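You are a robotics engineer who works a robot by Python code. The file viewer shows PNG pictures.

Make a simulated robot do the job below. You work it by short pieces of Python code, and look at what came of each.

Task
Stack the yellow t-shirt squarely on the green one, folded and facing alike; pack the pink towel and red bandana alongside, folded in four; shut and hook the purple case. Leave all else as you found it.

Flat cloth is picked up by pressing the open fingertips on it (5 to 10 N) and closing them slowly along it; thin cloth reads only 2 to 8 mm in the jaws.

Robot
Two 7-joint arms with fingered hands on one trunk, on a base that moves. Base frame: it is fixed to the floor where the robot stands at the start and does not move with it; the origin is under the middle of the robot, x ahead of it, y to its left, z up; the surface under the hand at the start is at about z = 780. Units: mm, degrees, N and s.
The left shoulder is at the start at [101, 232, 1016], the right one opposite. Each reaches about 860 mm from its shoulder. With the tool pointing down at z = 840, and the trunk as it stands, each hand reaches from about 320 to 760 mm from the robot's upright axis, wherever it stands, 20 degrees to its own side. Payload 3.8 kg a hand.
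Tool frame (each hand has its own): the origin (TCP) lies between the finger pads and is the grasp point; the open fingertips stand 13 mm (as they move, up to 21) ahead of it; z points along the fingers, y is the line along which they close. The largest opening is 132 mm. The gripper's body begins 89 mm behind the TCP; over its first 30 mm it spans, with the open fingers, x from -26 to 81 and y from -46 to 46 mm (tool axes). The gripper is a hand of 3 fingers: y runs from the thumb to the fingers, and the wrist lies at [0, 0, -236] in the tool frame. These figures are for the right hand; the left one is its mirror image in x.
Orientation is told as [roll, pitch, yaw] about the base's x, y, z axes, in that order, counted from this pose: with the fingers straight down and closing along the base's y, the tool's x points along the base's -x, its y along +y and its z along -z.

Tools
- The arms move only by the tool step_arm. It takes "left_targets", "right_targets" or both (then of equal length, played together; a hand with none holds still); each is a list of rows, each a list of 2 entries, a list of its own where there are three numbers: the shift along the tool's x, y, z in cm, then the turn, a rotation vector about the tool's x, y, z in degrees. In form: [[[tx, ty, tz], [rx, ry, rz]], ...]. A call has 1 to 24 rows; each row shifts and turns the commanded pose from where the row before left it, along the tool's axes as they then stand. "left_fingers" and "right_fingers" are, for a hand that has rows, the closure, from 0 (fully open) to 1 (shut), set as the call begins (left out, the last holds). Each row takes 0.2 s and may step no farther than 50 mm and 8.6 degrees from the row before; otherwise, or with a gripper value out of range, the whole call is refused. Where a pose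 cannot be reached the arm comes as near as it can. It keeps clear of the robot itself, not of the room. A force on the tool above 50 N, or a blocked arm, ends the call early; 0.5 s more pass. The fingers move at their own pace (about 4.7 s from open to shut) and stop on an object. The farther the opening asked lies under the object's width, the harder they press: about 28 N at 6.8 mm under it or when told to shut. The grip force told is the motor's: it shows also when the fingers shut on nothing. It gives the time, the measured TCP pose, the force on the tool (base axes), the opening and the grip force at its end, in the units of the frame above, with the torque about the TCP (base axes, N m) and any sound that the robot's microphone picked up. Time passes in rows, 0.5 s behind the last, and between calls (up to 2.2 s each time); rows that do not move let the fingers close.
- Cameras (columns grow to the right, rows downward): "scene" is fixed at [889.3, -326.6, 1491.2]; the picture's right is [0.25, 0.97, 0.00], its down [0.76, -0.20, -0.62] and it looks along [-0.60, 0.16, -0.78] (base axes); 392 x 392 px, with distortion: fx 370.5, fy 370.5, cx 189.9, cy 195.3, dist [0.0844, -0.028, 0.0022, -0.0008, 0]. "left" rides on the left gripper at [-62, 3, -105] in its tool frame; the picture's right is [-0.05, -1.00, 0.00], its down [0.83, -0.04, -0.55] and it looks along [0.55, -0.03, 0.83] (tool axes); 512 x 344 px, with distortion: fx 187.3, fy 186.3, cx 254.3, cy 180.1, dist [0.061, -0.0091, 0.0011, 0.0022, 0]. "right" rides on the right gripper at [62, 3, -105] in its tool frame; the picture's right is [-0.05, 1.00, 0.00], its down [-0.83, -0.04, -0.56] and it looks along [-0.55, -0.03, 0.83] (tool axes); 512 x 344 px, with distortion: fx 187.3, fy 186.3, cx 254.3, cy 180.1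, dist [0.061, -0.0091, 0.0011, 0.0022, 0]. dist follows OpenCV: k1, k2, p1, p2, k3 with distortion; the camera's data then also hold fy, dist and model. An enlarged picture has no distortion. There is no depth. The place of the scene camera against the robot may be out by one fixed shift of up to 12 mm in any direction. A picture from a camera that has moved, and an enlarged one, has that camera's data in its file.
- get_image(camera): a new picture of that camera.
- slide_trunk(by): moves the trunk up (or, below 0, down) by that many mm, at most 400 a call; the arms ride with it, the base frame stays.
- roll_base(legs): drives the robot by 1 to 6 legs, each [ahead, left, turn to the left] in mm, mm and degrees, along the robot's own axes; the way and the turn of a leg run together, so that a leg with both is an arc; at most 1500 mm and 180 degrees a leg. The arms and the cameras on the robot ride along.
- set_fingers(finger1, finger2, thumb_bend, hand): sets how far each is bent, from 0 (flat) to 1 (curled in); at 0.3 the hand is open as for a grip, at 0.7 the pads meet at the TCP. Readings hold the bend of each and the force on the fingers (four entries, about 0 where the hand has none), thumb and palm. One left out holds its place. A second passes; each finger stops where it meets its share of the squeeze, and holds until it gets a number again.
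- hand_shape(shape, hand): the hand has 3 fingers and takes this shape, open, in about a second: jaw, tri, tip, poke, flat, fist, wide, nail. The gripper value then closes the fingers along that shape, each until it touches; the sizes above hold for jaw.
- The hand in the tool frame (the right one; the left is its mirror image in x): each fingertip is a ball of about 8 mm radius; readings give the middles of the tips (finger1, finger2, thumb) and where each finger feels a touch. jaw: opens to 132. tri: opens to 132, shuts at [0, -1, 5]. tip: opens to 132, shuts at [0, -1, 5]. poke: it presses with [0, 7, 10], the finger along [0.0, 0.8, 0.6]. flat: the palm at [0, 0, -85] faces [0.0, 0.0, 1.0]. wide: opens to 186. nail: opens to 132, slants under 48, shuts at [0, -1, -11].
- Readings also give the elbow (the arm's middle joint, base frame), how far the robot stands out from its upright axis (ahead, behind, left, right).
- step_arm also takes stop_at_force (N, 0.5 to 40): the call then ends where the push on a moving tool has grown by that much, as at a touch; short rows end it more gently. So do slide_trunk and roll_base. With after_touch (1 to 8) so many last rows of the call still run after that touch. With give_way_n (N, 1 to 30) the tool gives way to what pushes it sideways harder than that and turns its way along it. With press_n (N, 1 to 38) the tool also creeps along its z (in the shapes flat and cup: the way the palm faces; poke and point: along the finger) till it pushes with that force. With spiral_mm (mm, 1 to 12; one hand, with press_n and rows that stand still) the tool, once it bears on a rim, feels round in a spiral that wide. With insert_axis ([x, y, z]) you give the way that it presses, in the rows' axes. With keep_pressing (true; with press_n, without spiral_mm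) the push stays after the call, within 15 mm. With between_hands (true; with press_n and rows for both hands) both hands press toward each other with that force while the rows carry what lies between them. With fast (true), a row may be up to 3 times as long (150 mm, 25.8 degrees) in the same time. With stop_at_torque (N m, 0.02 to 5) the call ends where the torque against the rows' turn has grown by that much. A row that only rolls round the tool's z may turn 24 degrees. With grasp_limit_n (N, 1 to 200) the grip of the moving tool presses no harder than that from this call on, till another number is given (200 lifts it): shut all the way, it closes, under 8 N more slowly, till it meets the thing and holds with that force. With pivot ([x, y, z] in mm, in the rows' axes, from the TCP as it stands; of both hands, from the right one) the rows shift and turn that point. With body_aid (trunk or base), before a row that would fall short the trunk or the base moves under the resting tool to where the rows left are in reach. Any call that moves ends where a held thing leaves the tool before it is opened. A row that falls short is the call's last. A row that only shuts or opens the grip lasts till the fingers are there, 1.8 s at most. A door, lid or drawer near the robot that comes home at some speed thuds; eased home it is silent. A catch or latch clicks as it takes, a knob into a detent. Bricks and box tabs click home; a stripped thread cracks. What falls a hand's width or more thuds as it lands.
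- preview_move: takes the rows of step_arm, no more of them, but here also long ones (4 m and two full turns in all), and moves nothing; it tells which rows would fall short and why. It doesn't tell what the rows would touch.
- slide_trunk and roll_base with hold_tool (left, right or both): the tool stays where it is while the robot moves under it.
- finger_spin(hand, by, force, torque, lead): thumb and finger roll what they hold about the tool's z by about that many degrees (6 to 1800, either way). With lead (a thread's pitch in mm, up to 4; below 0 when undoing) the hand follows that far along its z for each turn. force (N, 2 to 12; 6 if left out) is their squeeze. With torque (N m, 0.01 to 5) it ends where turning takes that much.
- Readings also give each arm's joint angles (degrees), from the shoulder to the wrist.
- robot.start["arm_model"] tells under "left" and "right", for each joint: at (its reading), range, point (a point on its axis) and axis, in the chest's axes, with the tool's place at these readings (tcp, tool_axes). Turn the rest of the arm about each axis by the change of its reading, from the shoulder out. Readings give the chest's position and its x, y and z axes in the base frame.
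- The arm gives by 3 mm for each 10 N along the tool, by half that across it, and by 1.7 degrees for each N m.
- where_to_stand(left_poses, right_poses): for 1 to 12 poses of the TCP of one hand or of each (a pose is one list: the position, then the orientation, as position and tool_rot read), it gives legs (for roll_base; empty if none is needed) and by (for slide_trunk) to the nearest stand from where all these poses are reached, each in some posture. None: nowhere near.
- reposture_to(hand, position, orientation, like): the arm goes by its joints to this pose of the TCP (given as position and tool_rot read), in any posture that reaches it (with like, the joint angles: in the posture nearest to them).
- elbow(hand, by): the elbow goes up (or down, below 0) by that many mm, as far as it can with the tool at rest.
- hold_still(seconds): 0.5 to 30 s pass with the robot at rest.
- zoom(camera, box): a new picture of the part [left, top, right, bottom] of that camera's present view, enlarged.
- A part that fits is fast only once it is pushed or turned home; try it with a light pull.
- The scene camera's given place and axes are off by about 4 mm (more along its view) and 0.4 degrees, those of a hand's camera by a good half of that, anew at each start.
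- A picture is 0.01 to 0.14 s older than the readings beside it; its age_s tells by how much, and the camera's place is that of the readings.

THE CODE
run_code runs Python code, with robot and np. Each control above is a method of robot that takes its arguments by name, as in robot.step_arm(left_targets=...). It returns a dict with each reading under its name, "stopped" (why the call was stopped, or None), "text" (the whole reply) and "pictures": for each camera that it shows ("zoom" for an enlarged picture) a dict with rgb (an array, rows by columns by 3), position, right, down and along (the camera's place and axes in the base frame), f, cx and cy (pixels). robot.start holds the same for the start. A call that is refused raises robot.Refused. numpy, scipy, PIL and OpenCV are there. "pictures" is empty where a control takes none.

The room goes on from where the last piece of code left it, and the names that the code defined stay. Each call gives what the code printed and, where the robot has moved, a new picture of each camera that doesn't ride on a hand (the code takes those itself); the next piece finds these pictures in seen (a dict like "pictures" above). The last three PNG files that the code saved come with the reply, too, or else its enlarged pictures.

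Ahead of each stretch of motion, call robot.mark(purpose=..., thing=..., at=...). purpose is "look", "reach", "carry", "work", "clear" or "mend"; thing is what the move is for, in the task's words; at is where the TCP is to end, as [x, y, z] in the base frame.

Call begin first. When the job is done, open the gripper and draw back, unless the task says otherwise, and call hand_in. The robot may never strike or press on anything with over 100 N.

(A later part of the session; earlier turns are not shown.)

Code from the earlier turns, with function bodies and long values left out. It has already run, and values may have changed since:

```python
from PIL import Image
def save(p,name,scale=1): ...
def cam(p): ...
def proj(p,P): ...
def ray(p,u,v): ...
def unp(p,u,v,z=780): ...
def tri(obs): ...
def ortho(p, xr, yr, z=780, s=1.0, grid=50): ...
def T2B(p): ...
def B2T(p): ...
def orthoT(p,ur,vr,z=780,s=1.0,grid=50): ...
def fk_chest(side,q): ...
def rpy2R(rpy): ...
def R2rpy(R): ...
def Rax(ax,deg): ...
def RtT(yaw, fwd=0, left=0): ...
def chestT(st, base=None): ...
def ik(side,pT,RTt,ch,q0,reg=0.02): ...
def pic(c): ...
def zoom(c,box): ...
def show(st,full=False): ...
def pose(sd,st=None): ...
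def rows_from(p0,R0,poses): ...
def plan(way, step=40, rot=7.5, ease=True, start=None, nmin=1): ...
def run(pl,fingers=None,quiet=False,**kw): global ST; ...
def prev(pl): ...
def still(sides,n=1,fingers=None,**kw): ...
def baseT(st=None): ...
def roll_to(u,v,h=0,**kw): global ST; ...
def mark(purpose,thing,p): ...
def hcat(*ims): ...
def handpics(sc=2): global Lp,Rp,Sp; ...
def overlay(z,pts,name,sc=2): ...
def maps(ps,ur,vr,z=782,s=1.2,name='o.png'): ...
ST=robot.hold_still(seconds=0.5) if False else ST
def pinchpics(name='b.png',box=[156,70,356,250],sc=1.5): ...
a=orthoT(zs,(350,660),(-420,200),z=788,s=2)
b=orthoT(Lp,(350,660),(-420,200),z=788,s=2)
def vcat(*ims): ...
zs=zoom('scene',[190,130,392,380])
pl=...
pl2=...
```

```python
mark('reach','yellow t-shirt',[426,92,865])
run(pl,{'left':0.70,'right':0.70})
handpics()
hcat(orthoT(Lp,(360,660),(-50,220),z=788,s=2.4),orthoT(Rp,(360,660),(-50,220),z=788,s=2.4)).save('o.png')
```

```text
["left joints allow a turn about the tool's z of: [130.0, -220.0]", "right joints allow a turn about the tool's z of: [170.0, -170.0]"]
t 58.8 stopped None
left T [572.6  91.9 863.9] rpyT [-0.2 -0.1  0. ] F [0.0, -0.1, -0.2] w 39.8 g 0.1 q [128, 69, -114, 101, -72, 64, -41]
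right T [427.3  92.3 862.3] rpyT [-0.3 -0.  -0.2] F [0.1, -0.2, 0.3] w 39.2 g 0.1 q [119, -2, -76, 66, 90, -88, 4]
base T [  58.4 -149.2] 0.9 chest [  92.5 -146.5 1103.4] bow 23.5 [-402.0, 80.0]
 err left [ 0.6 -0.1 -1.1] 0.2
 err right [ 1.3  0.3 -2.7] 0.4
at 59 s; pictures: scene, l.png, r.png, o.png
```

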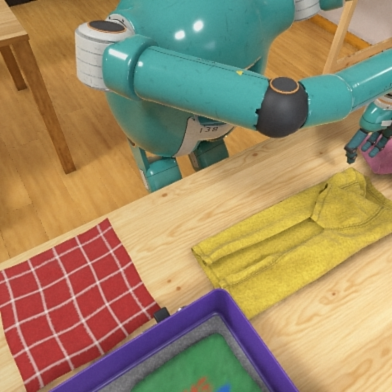

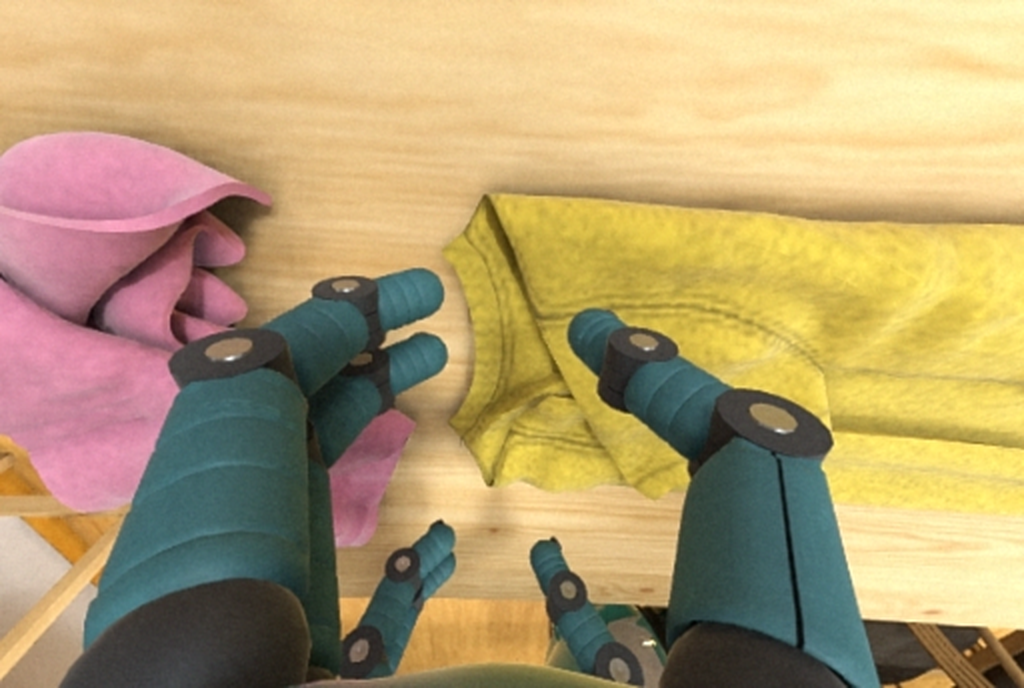

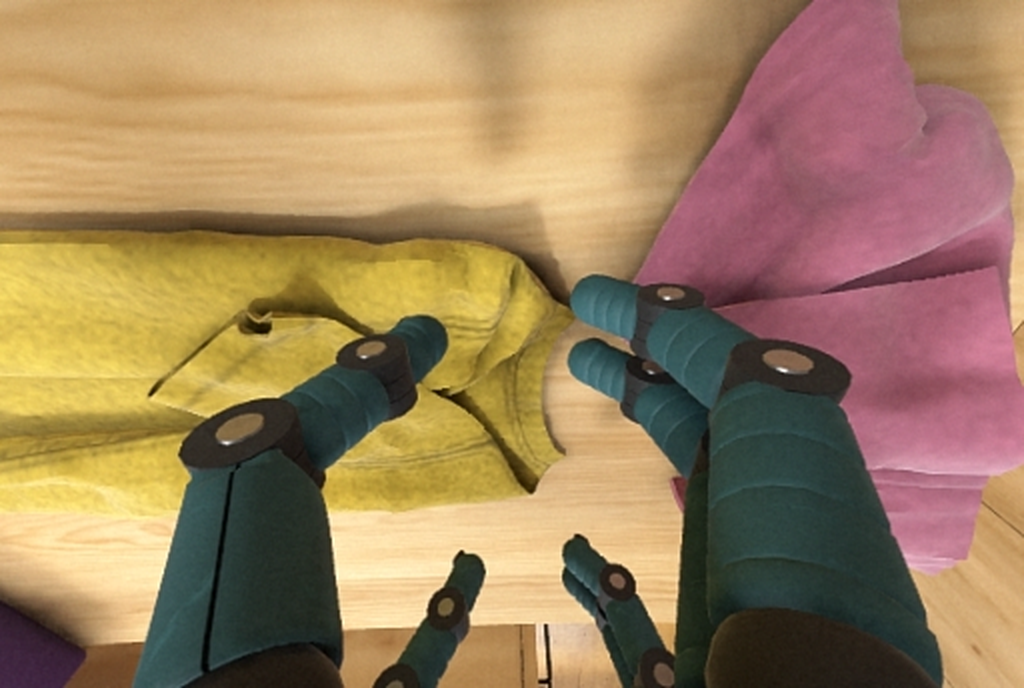

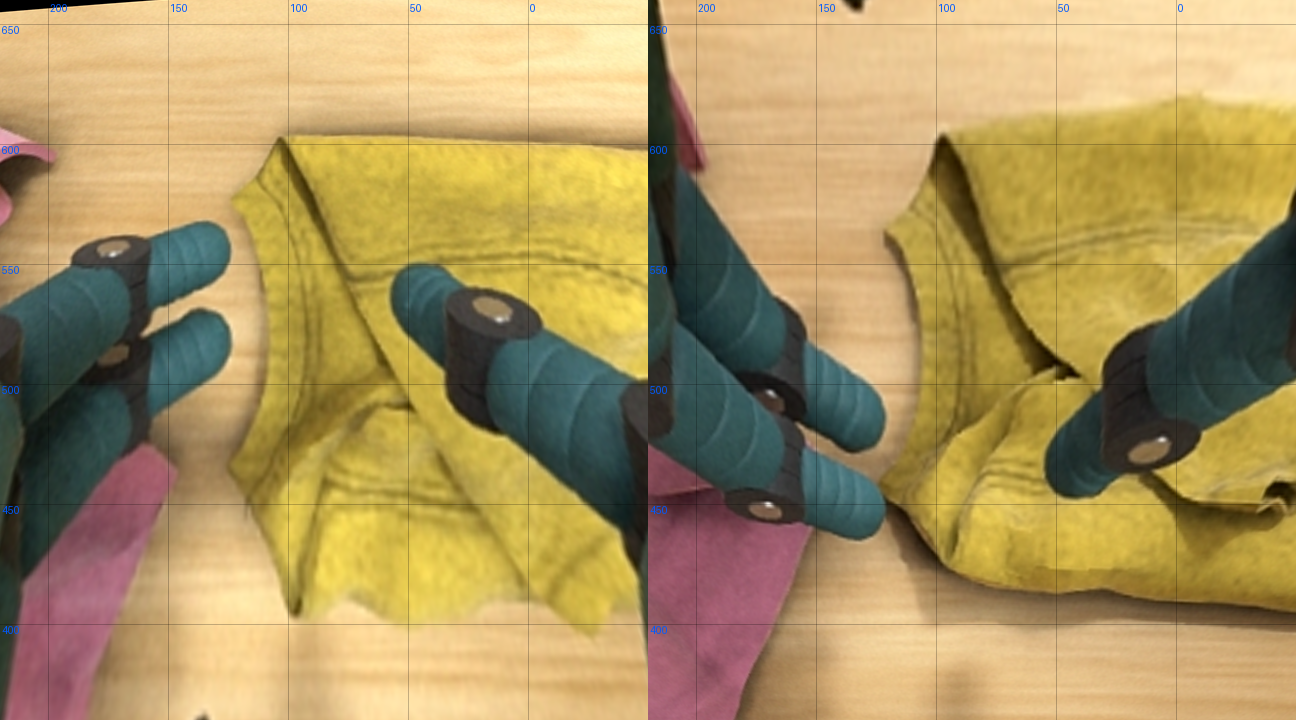

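```python
mark('reach','yellow t-shirt',[438,86,802])
pl=plan({'left':[([582,93,812],RtT(0,0,-4))],'right':[([438,86,812],RtT(0,0,-4))]},step=18)
run(pl,{'left':0.74,'right':0.74},quiet=True)
still(['left','right'],n=5,press_n=8)
pinchpics('a.png')
still(['left','right'],n=7,fingers={'left':1,'right':1},press_n=8)
pinchpics('b.png')
print(ST['left_fingertips'],ST['right_fingertips'])
```

```text
["left joints allow a turn about the tool's z of: [130.0, -230.0]", "right joints allow a turn about the tool's z of: [170.0, -170.0]"]
["left joints allow a turn about the tool's z of: [130.0, -230.0]", "right joints allow a turn about the tool's z of: [170.0, -170.0]"]
t 61.3 stopped None
left T [581.8  92.7 798.8] rpyT [-3.7  0.1  0.1] F [-1.3, 0.7, 6.1] w 34.2 g 0.0 q [120, 66, -114, 97, -73, 56, -44]
right T [438.2  85.1 799.9] rpyT [-3.6  0.  -0.2] F [0.6, 0.6, 4.3] w 34.2 g 0.1 q [115, -5, -82, 59, 89, -85, 0]
base T [  58.5 -149.1] 1.0 chest [  91.5 -146.6 1103.6] bow 23.5 [-402.0, 80.0]
 err left [ -0.2  -0.  -12.8] 0.2
 err right [ -0.8  -0.6 -12.2] 0.2
["left joints allow a turn about the tool's z of: [130.0, -230.0]", "right joints allow a turn about the tool's z of: [170.0, -170.0]"]
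t 65.4 stopped None
left T [582.   90.7 797.7] rpyT [-4.  0. -0.] F [-1.0, -1.2, 8.1] w 0.0 g 27.8 q [119, 66, -114, 97, -73, 55, -44]
right T [438.3  84.1 798. ] rpyT [-4.1  0.  -0.2] F [0.7, 0.0, 7.4] w 2.8 g 28.4 q [115, -6, -82, 58, 89, -86, -1]
base T [  58.4 -149.2] 0.9 chest [  91.6 -146.9 1103.4] bow 23.5 [-402.0, 80.0]
 err left [ 0.1 -2.  -1.1] 0.3
 err right [ 0.  -0.9 -1.9] 0.5
[[-12.1, 0.8, 5.2], [12.7, 2.5, 4.6], [0.0, -11.9, 3.0]] [[12.0, 0.7, 4.8], [-12.2, 0.7, 3.0], [-0.6, -13.5, 2.3]]
at 65 s; pictures: scene, a.png, b.png
```

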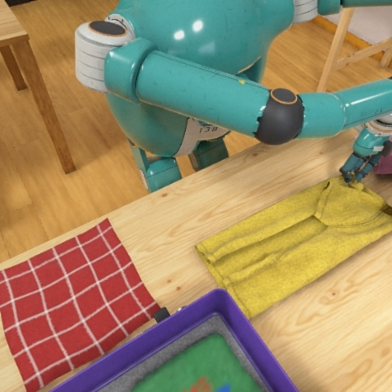

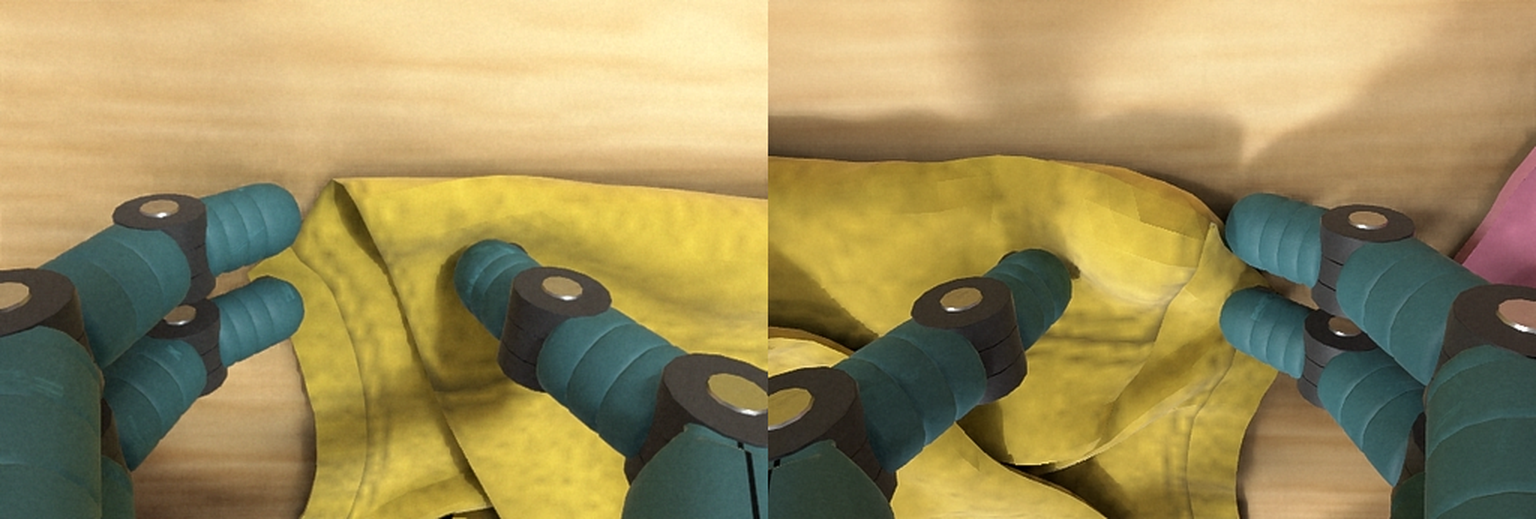

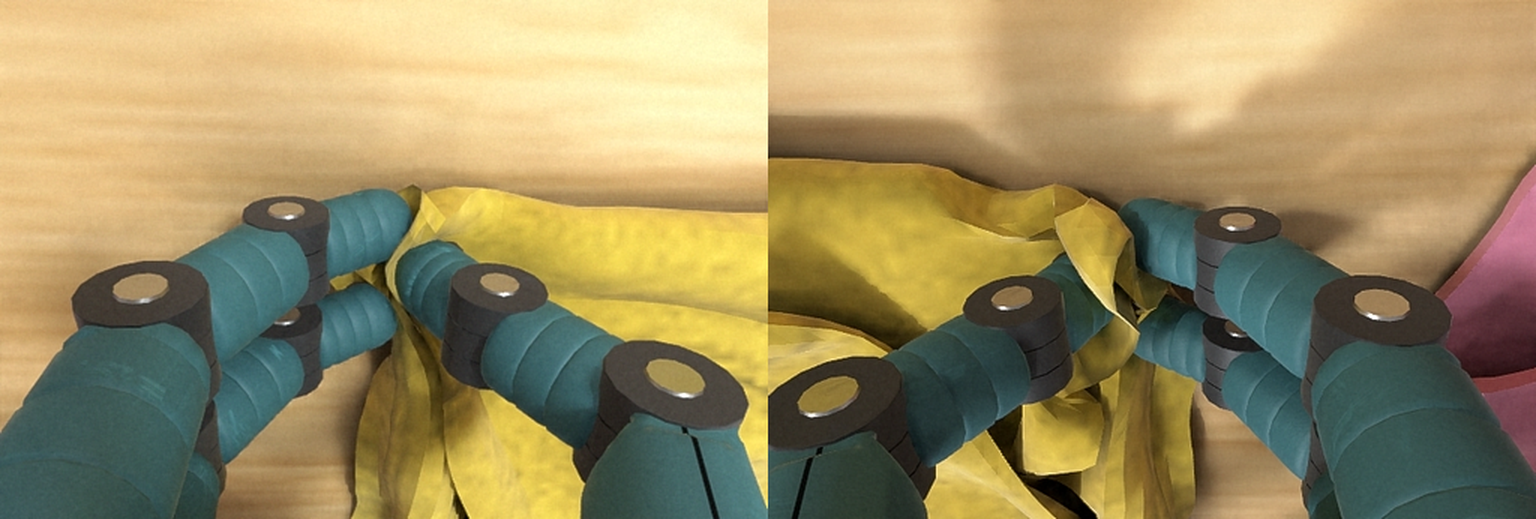

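```python
wp=[(91,832,-3,0,0),(92,900,0,0,0),(92,963,0,0,0),(33,997,3,0,-5),(-33,1012,8,0,-7),(-112,985,14,3,-6),(-162,926,18,4,-5),(-207,868,22,5,-4),(-236,830,25,6,-2),(-243,821,25,7,0)]
way={'left':[([582,v,z],RtT(0,0,t)) for v,z,t,dv,dz in wp],'right':[([438,v+dv-(7 if i<3 else 4 if i==3 else 0),z+dz],RtT(0,0,t)) for i,(v,z,t,dv,dz) in enumerate(wp)]}
pl=plan(way,step=26)
prev(pl)
```

```text
24 rows: left hand would fall short: row 24 (row 24: the arm is stretched; short by 6.0 mm and 0.0 degrees; the last pose is in reach with the trunk moved by -50.0 mm; with body_aid the robot looks for a place from which the rows are in reach)
left fingertips at the last pose, as now bent (base frame): [[638.0, -55.0, 811.0], [614.0, -61.0, 812.0], [630.0, -70.0, 808.0]]
right fingertips at the last pose, as now bent (base frame): [[476.0, -98.0, 813.0], [499.0, -92.0, 815.0], [492.0, -108.0, 809.0]]
at 65 s; pictures: scene
```

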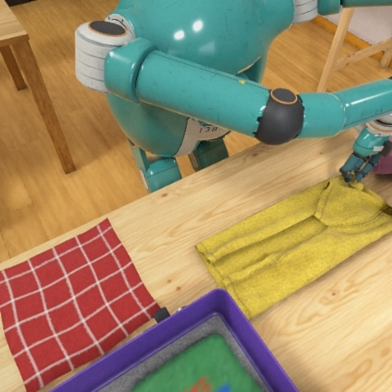

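```python
wp=[(91,832,-3,0,0),(92,900,0,0,0),(92,963,0,0,0),(33,997,2,0,-5),(-33,1012,5,0,-7)]
way={'left':[([582,v,z],RtT(0,0,t)) for v,z,t,dv,dz in wp],'right':[([438,v+dv-(7 if i<3 else 4 if i==3 else 0),z+dz],RtT(0,0,t)) for i,(v,z,t,dv,dz) in enumerate(wp)]}
mark('work','yellow t-shirt',[438,-236,820])
run(plan(way,step=24))
handpics()
zs=zoom('scene',[190,100,392,350]);save(zs,'a.png',2.5)
```

```text
["left joints allow a turn about the tool's z of: [140.0, -220.0]", "right joints allow a turn about the tool's z of: [190.0, -180.0]"]
t 68.7 stopped None
left T [ 581.6  -32.5 1007.7] rpyT [ 5.2  0.2 -0. ] F [-0.8, -0.1, -0.7] w 0.0 g 28.1 q [142, 51, -106, 88, -60, 83, -34]
right T [ 438.8  -33.1 1001.9] rpyT [ 4.9  0.3 -0. ] F [0.8, -0.1, -0.2] w 2.5 g 28.2 q [122, 27, -63, 97, 100, -96, 9]
base T [  58.4 -149.2] 1.0 chest [  92.5 -146.5 1102.6] bow 23.6 [-402.0, 80.0]
 err left [-0.4  0.5 -4.3] 0.3
 err right [ 0.8 -0.1 -3.1] 0.3
at 70 s; pictures: scene, l.png, r.png, a.png
```

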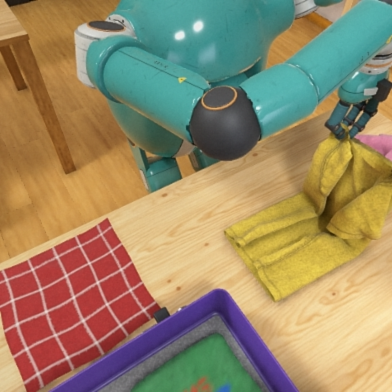

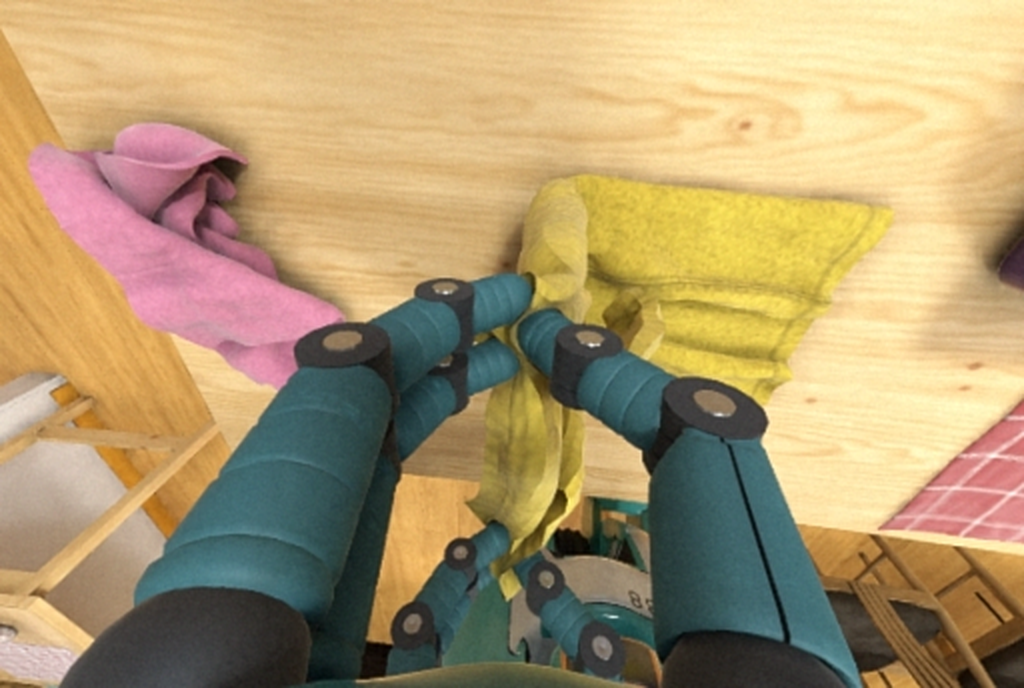

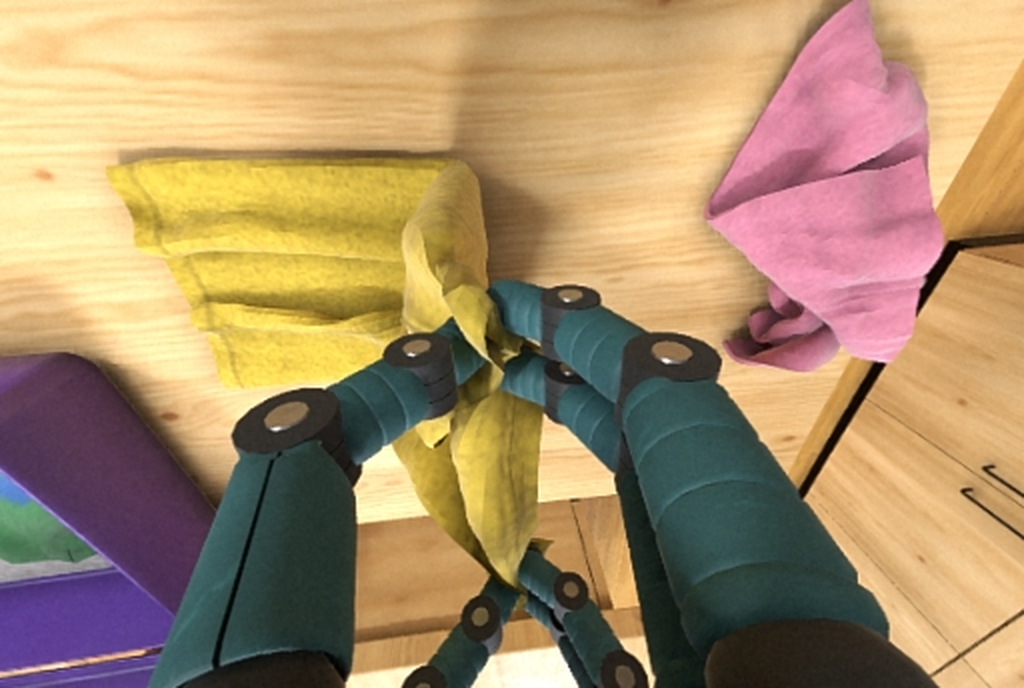

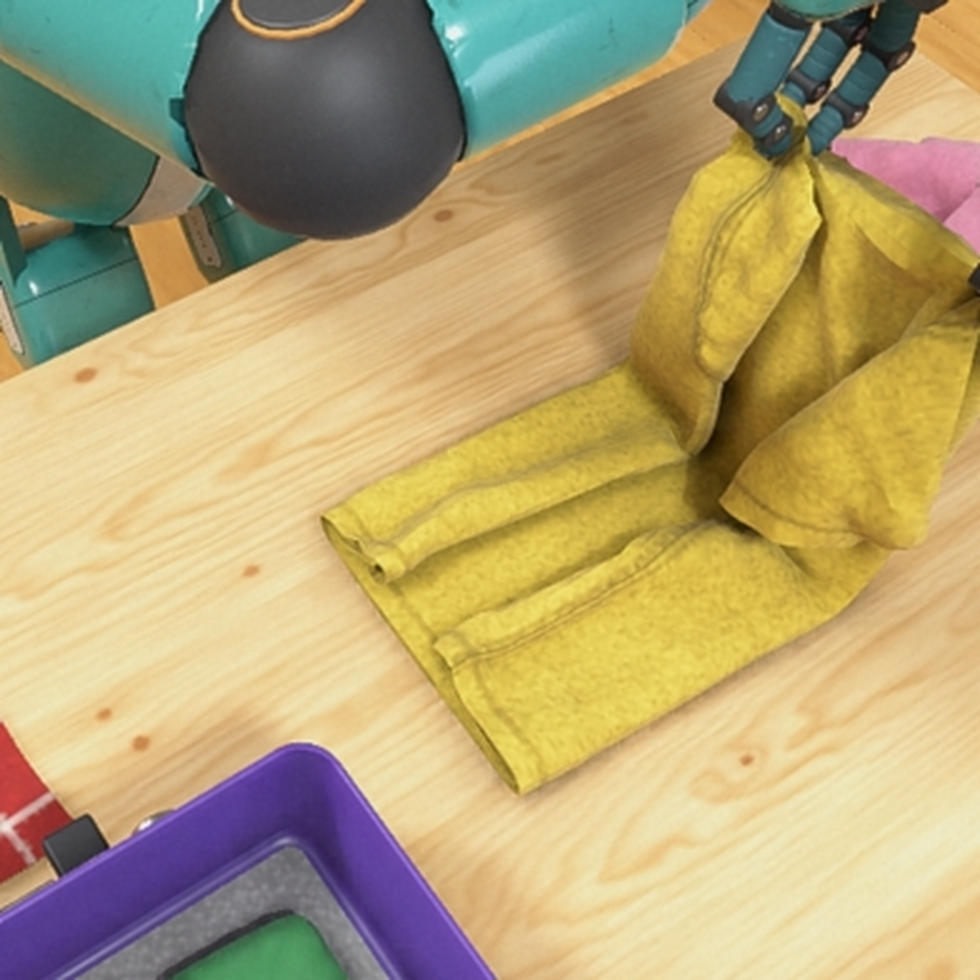

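```python
print('scene hem',B2T(unp(zs,322/2.5,517/2.5,788)).round(),B2T(unp(zs,522/2.5,793/2.5,786)).round())
print('left hem',B2T(unp(Lp,892/2,210/2,786)).round(),'right hem',B2T(unp(Rp,108/2,170/2,788)).round(),B2T(unp(Rp,225/2,387/2,786)).round())
print('near edge',B2T(unp(Rp,440/2,160/2,788)).round(),'far edge',B2T(unp(Lp,590/2,176/2,788)).round())
X,e=tri([(zs,722/2.5,500/2.5),(Lp,660/2,325/2)]);print(B2T(X).round(),e)
pinchpics('b.png',box=[150,60,400,300])
```

```text
scene hem [ 403. -266.  788.] [ 590. -274.  786.]
left hem [ 588. -292.  786.] right hem [ 402. -288.  788.] [ 590. -300.  786.]
near edge [405. -65. 788.] far edge [603. -74. 788.]
[ 536. -126.  878.] [8.067639685195136, 8.06763968519522]
at 70 s; pictures: b.png
```

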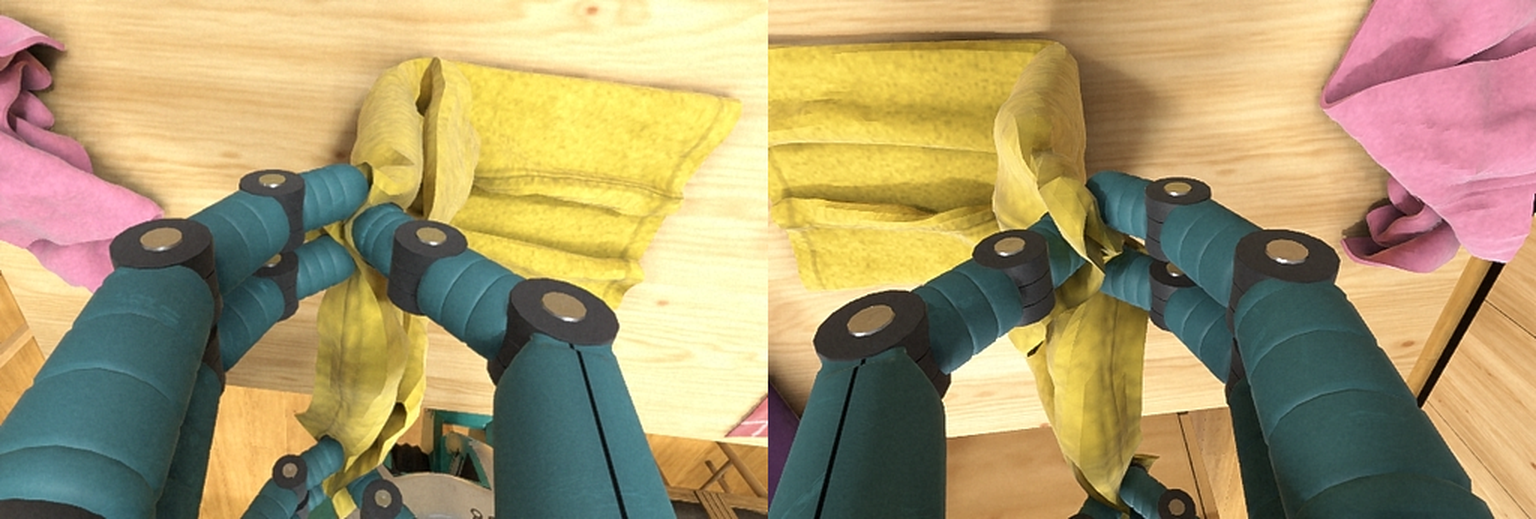

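```python
zs=zoom('scene',[212,100,392,320]);save(zs,'a.png',2.5)
zl=zoom('left',[200,50,400,230]);save(zl,'b.png',2)
```

```text
at 70 s; pictures: a.png, b.png
```

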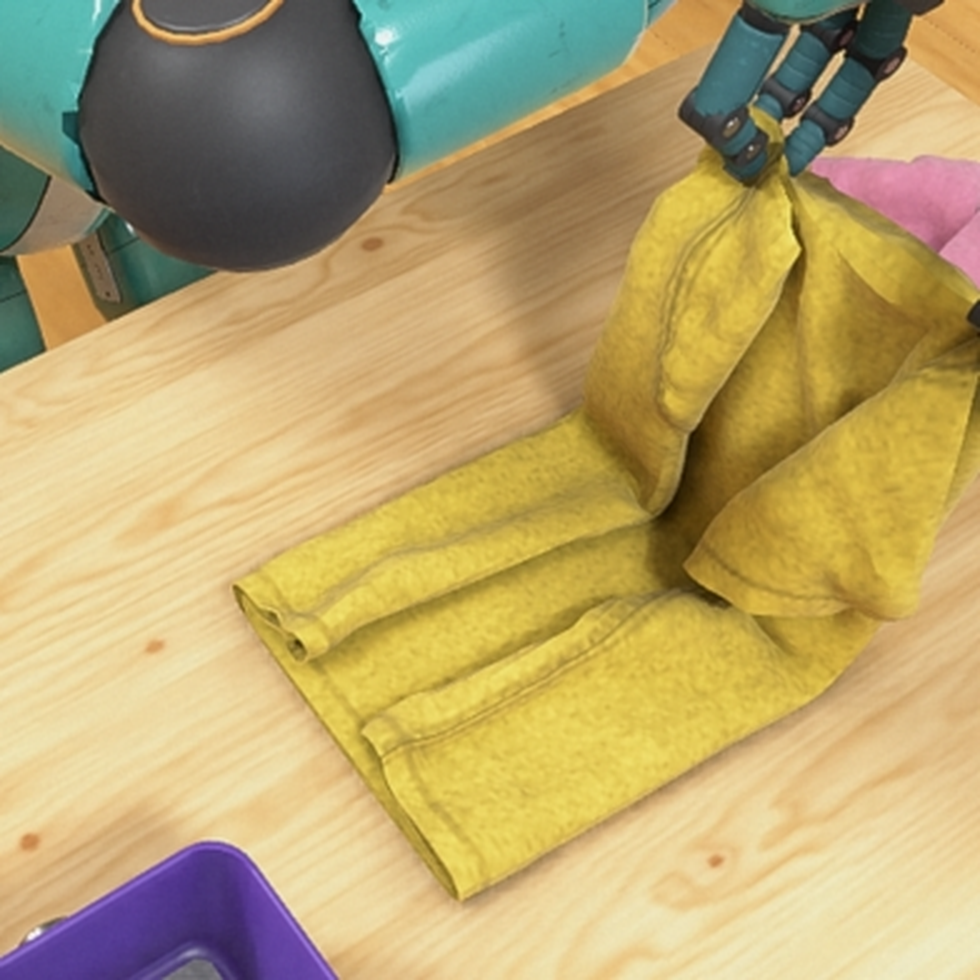

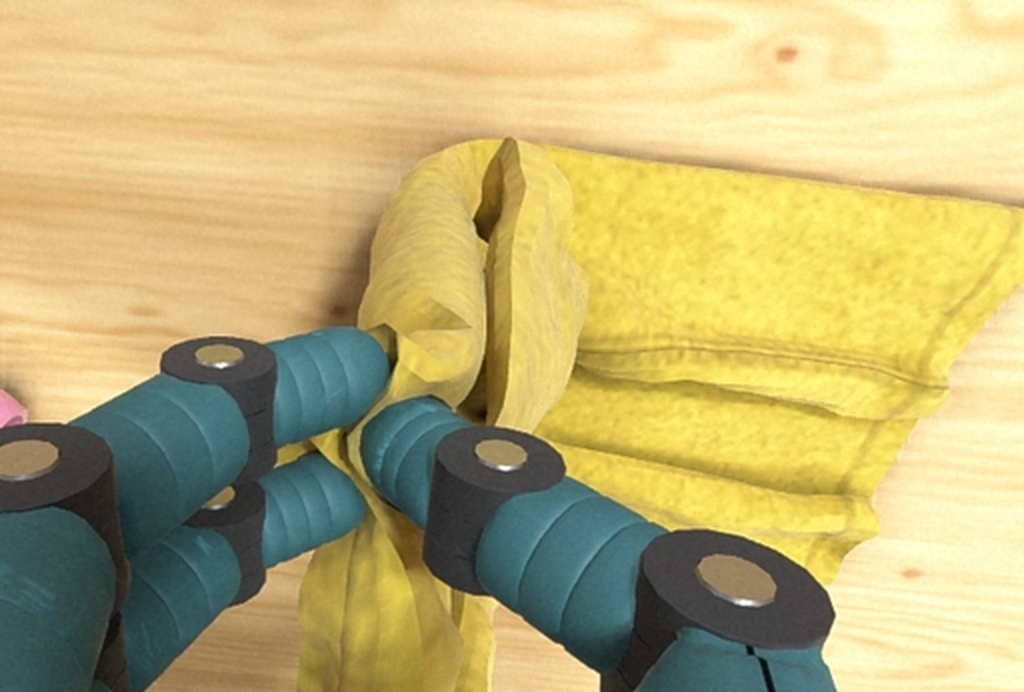

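```python
X,e=tri([(zs,912/2.5,612/2.5),(zl,510/2,138/2)]);print('tip',B2T(X).round(),e)
X,e=tri([(zs,685/2.5,567/2.5),(zl,520/2,440/2)]);print('other',B2T(X).round(),e)
X,e=tri([(zs,462/2.5,900/2.5),(zl,1030/2,208/2)]);print('hem',B2T(X).round(),e)
```

```text
tip [615. -66. 882.] [0.9304338493706509, 0.9304338493708793]
other [516. -96. 842.] [15.130264751299208, 15.130264751299368]
hem [ 593. -277.  794.] [0.04578323202948164, 0.04578323202943802]
at 70 s; pictures: none, as the robot has not moved
```

```python
wp=[(-75,1008,6,0,-6,-6),(-143,983,8,3,-6,-17),(-193,926,9,4,-5,-25),(-238,868,10,5,-4,-20),(-266,831,10,6,-2,-15),(-274,820,10,7,0,-14)]
way={'left':[([582+du,v,z],RtT(0,0,t)) for v,z,t,dv,dz,du in wp],'right':[([438+du,v+dv,z+dz],RtT(0,0,t)) for v,z,t,dv,dz,du in wp]}
pl=plan(way,step=22)
prev(pl)
run(pl)
handpics()
zs=zoom('scene',[200,160,392,340]);save(zs,'a.png',2.5)
```

```text
16 rows: every row is in reach
left fingertips at the last pose, as now bent (base frame): [[635.0, -90.0, 815.0], [612.0, -96.0, 815.0], [628.0, -106.0, 815.0]]
right fingertips at the last pose, as now bent (base frame): [[472.0, -132.0, 814.0], [495.0, -125.0, 816.0], [488.0, -143.0, 813.0]]
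["left joints allow a turn about the tool's z of: [140.0, -210.0]", "right joints allow a turn about the tool's z of: [180.0, -170.0]"]
t 73.9 stopped None
left T [ 568.7 -274.2  820. ] rpyT [ 9.8 -0.1 -0.1] F [-1.6, 0.1, -0.3] w 0.0 g 27.4 q [127, 1, -107, 45, -63, 79, -26]
right T [ 425.4 -266.3  819. ] rpyT [10.1  0.   0.3] F [1.0, 0.4, 1.5] w 2.5 g 28.0 q [85, 68, -66, 134, 81, -78, -4]
base T [  58.5 -149.1] 1.0 chest [  92.4 -146.4 1102.6] bow 23.6 [-402.0, 80.0]
 err left [ 0.7 -0.2  0. ] 0.2
 err right [ 1.4  0.7 -1. ] 0.3
at 75 s; pictures: scene, l.png, r.png, a.png
```

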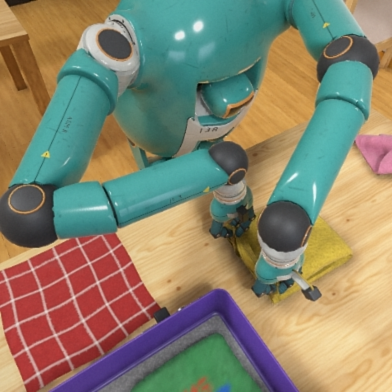

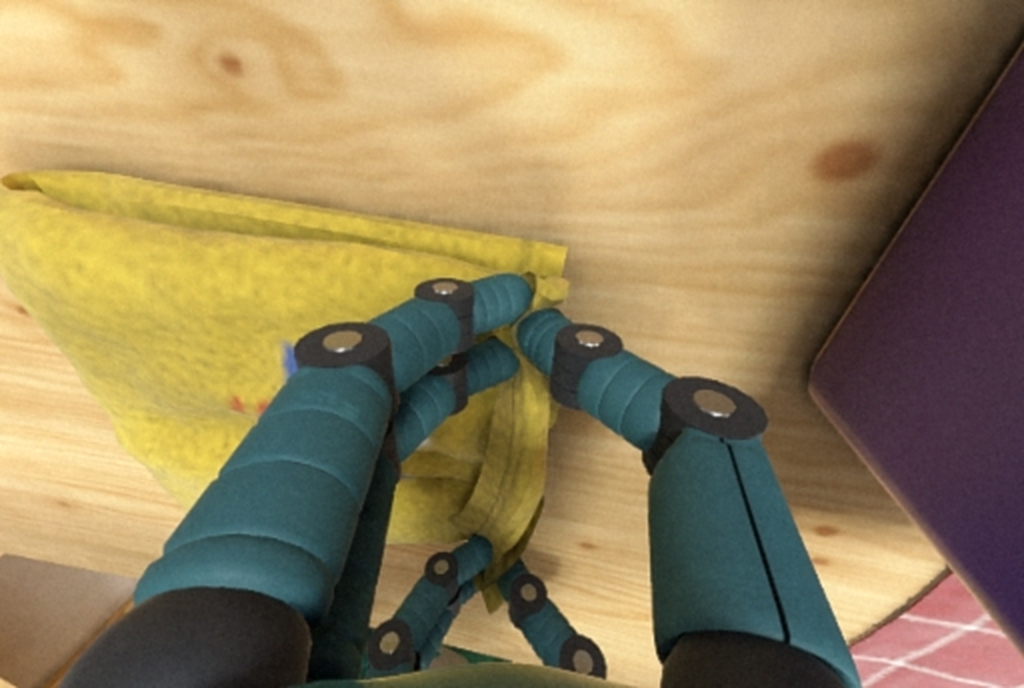

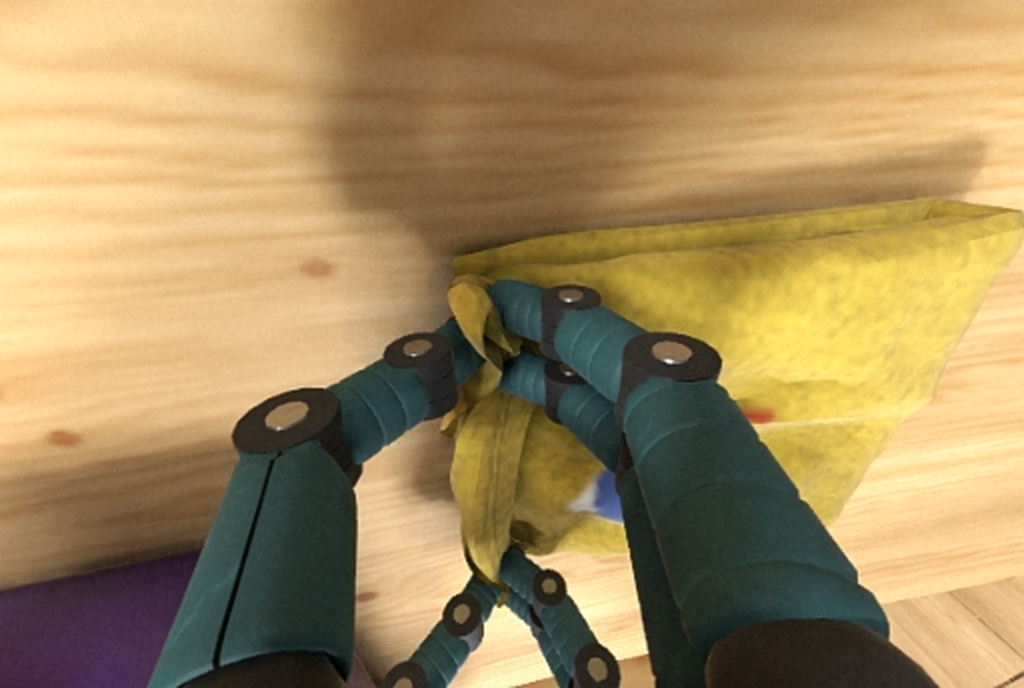

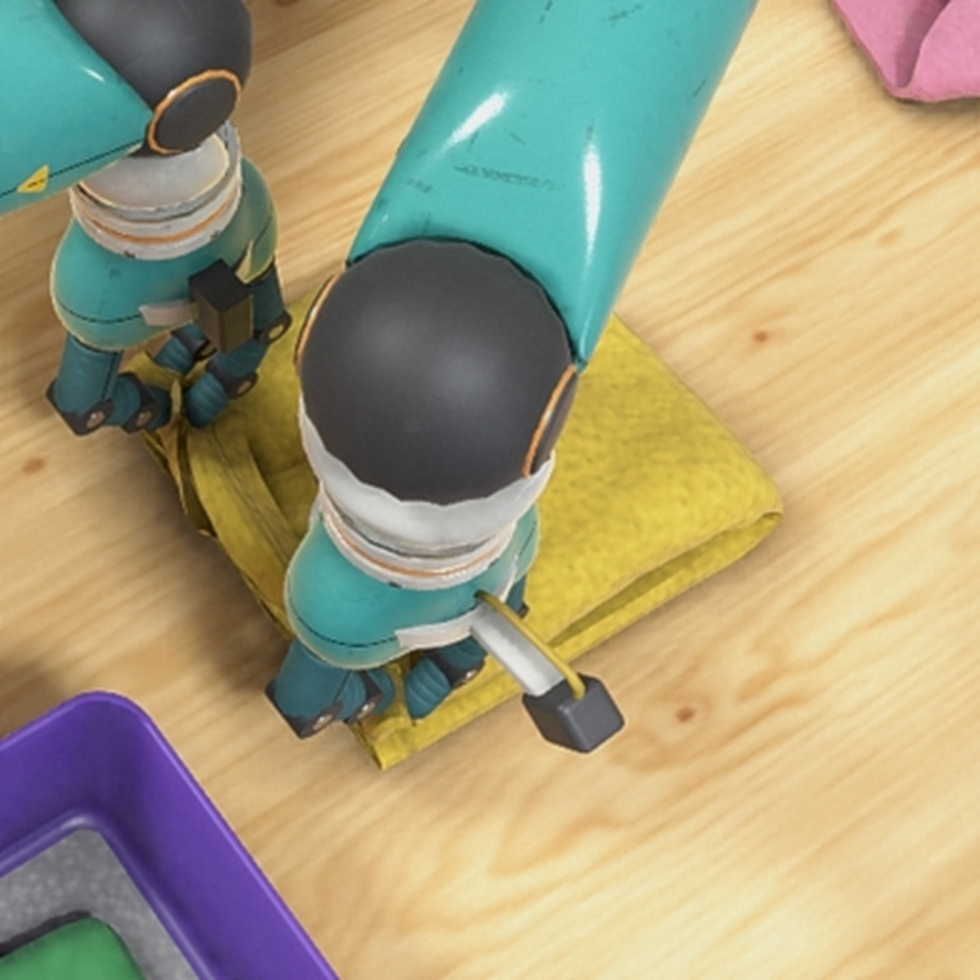

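```python
print('hem',B2T(unp(Lp,566/2,247/2,788)).round(),B2T(unp(Rp,454/2,257/2,788)).round(),B2T(unp(zs,385/2.5,768/2.5,788)).round())
print('fold',B2T(unp(Lp,0/2,182/2,795)).round(),B2T(unp(Rp,1023/2,213/2,800)).round(),B2T(unp(zs,783/2.5,512/2.5,797)).round())
X,e=tri([(zs,783/2.5,512/2.5),(Lp,0,182/2)]);print(B2T(X).round(),e)
X,e=tri([(zs,385/2.5,768/2.5),(Lp,566/2,247/2)]);print(B2T(X).round(),e)
```

```text
hem [ 591. -289.  788.] [ 406. -281.  788.] [ 593. -279.  788.]
fold [593. -75. 795.] [411. -68. 800.] [595. -74. 797.]
[593. -70. 792.] [0.5606188518619902, 0.5606188518620899]
[ 598. -289.  813.] [0.06750938284663964, 0.06750938284643893]
at 75 s; pictures: none, as the robot has not moved
```

```python
mark('clear','yellow t-shirt',[425,-310,820])
pl=plan({'left':[([568,-279,820],RtT(0,0,6)),([568,-290,818],RtT(0,0,0)),([568,-316,816],RtT(0,0,-5))],'right':[([425,-271,819],RtT(0,0,6)),([425,-283,818],RtT(0,0,0)),([425,-316,816],RtT(0,0,-5))]},step=8,rot=4,ease=False)
prev(pl)
run(pl,{'left':0.83,'right':0.83})
pinchpics('b.png',box=[120,60,400,300])
zs=zoom('scene',[200,160,392,340]);save(zs,'a.png',2.5)
```

```text
7 rows: every row is in reach
left fingertips at the last pose, as now bent (base frame): [[647.0, -132.0, 811.0], [624.0, -138.0, 811.0], [639.0, -146.0, 814.0]]
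right fingertips at the last pose, as now bent (base frame): [[487.0, -181.0, 810.0], [510.0, -175.0, 813.0], [502.0, -190.0, 814.0]]
["left joints allow a turn about the tool's z of: [150.0, -220.0]", "right joints allow a turn about the tool's z of: [180.0, -170.0]"]
t 76.8 stopped None
left T [ 568.8 -315.8  815.7] rpyT [-4.6  0.1  0.3] F [-0.2, 0.0, 0.1] w 23.0 g 0.0 q [125, 5, -103, 52, -63, 67, -25]
right T [ 425.1 -316.2  815.7] rpyT [-4.7 -0.1 -0.1] F [0.1, 0.0, 0.2] w 15.7 g 1.5 q [89, 66, -70, 133, 80, -90, -2]
base T [  58.4 -149.2] 0.9 chest [  92.5 -146.5 1102.5] bow 23.6 [-402.0, 80.0]
 err left [ 0.8  0.2 -0.3] 0.5
 err right [ 0.1 -0.2 -0.3] 0.3
at 77 s; pictures: scene, b.png, a.png
```

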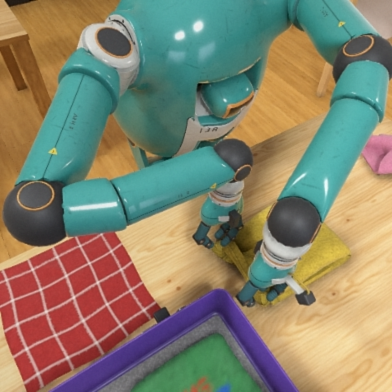

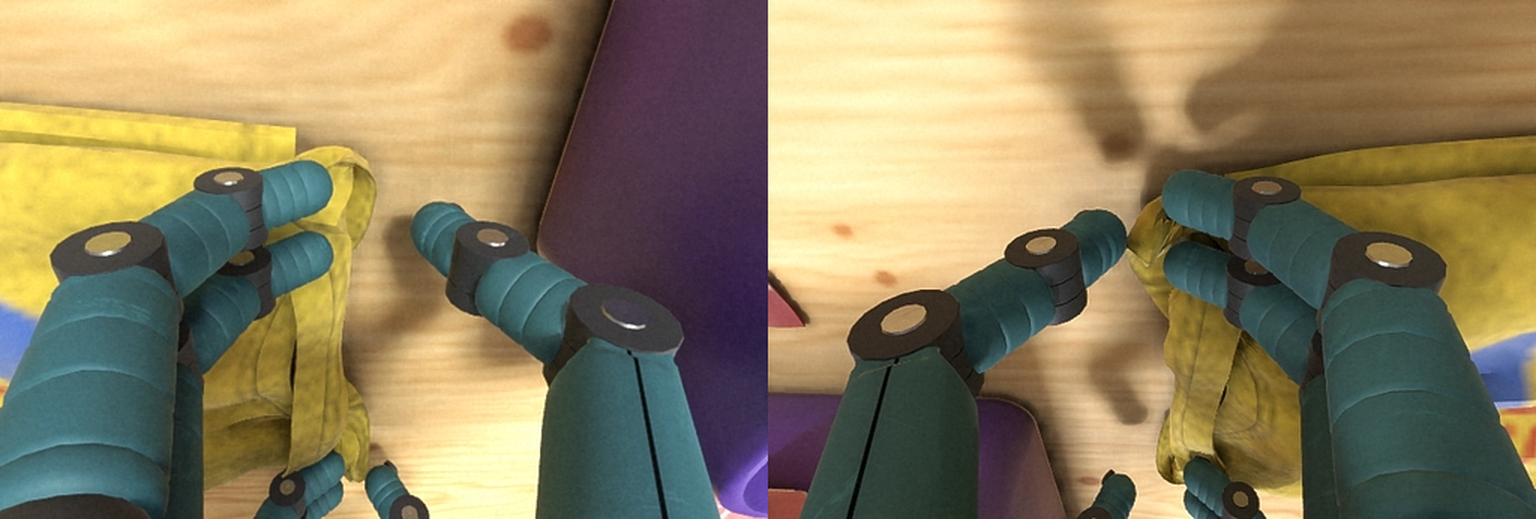

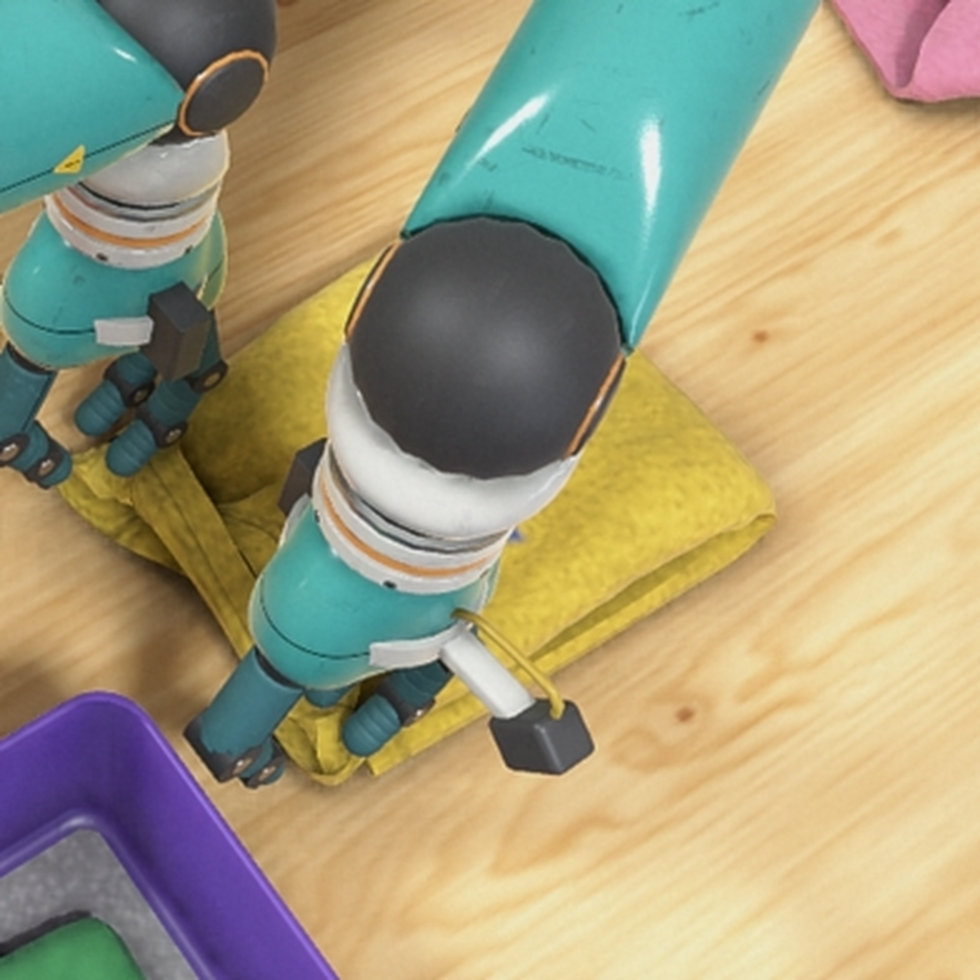

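```python
mark('reach','yellow t-shirt',[432,-85,870])
pl=plan({'left':[([568,-310,860],RtT(0,0,-3)),([570,-200,885],RtT(0)),([572,-90,875],RtT(0,0,-3))],'right':[([425,-310,860],RtT(0,0,-3)),([428,-200,885],RtT(0)),([431,-90,875],RtT(0,0,-3))]},step=36)
run(pl,{'left':0.74,'right':0.74})
handpics()
zs=zoom('scene',[200,160,392,340]);save(zs,'a.png',2.5)
hcat(orthoT(Lp,(360,660),(-350,0),z=800,s=2),orthoT(Rp,(360,660),(-350,0),z=800,s=2)).save('o.png')
```

```text
["left joints allow a turn about the tool's z of: [150.0, -220.0]", "right joints allow a turn about the tool's z of: [160.0, -180.0]"]
t 79.7 stopped None
left T [571.9 -89.  874.1] rpyT [-3.4 -0.2 -0.2] F [-0.6, -0.1, 0.1] w 34.7 g 0.0 q [131, 46, -109, 94, -66, 62, -26]
right T [430.8 -89.1 874.2] rpyT [-3.3  0.2  0. ] F [0.0, -0.1, 0.0] w 34.7 g 0.1 q [108, 28, -71, 106, 89, -97, 12]
base T [  58.4 -149.2] 0.9 chest [  92.7 -146.6 1102.2] bow 23.6 [-402.0, 80.0]
 err left [-0.1  1.  -0.9] 0.5
 err right [-0.2  0.9 -0.8] 0.4
at 80 s; pictures: scene, r.png, a.png, o.png
```

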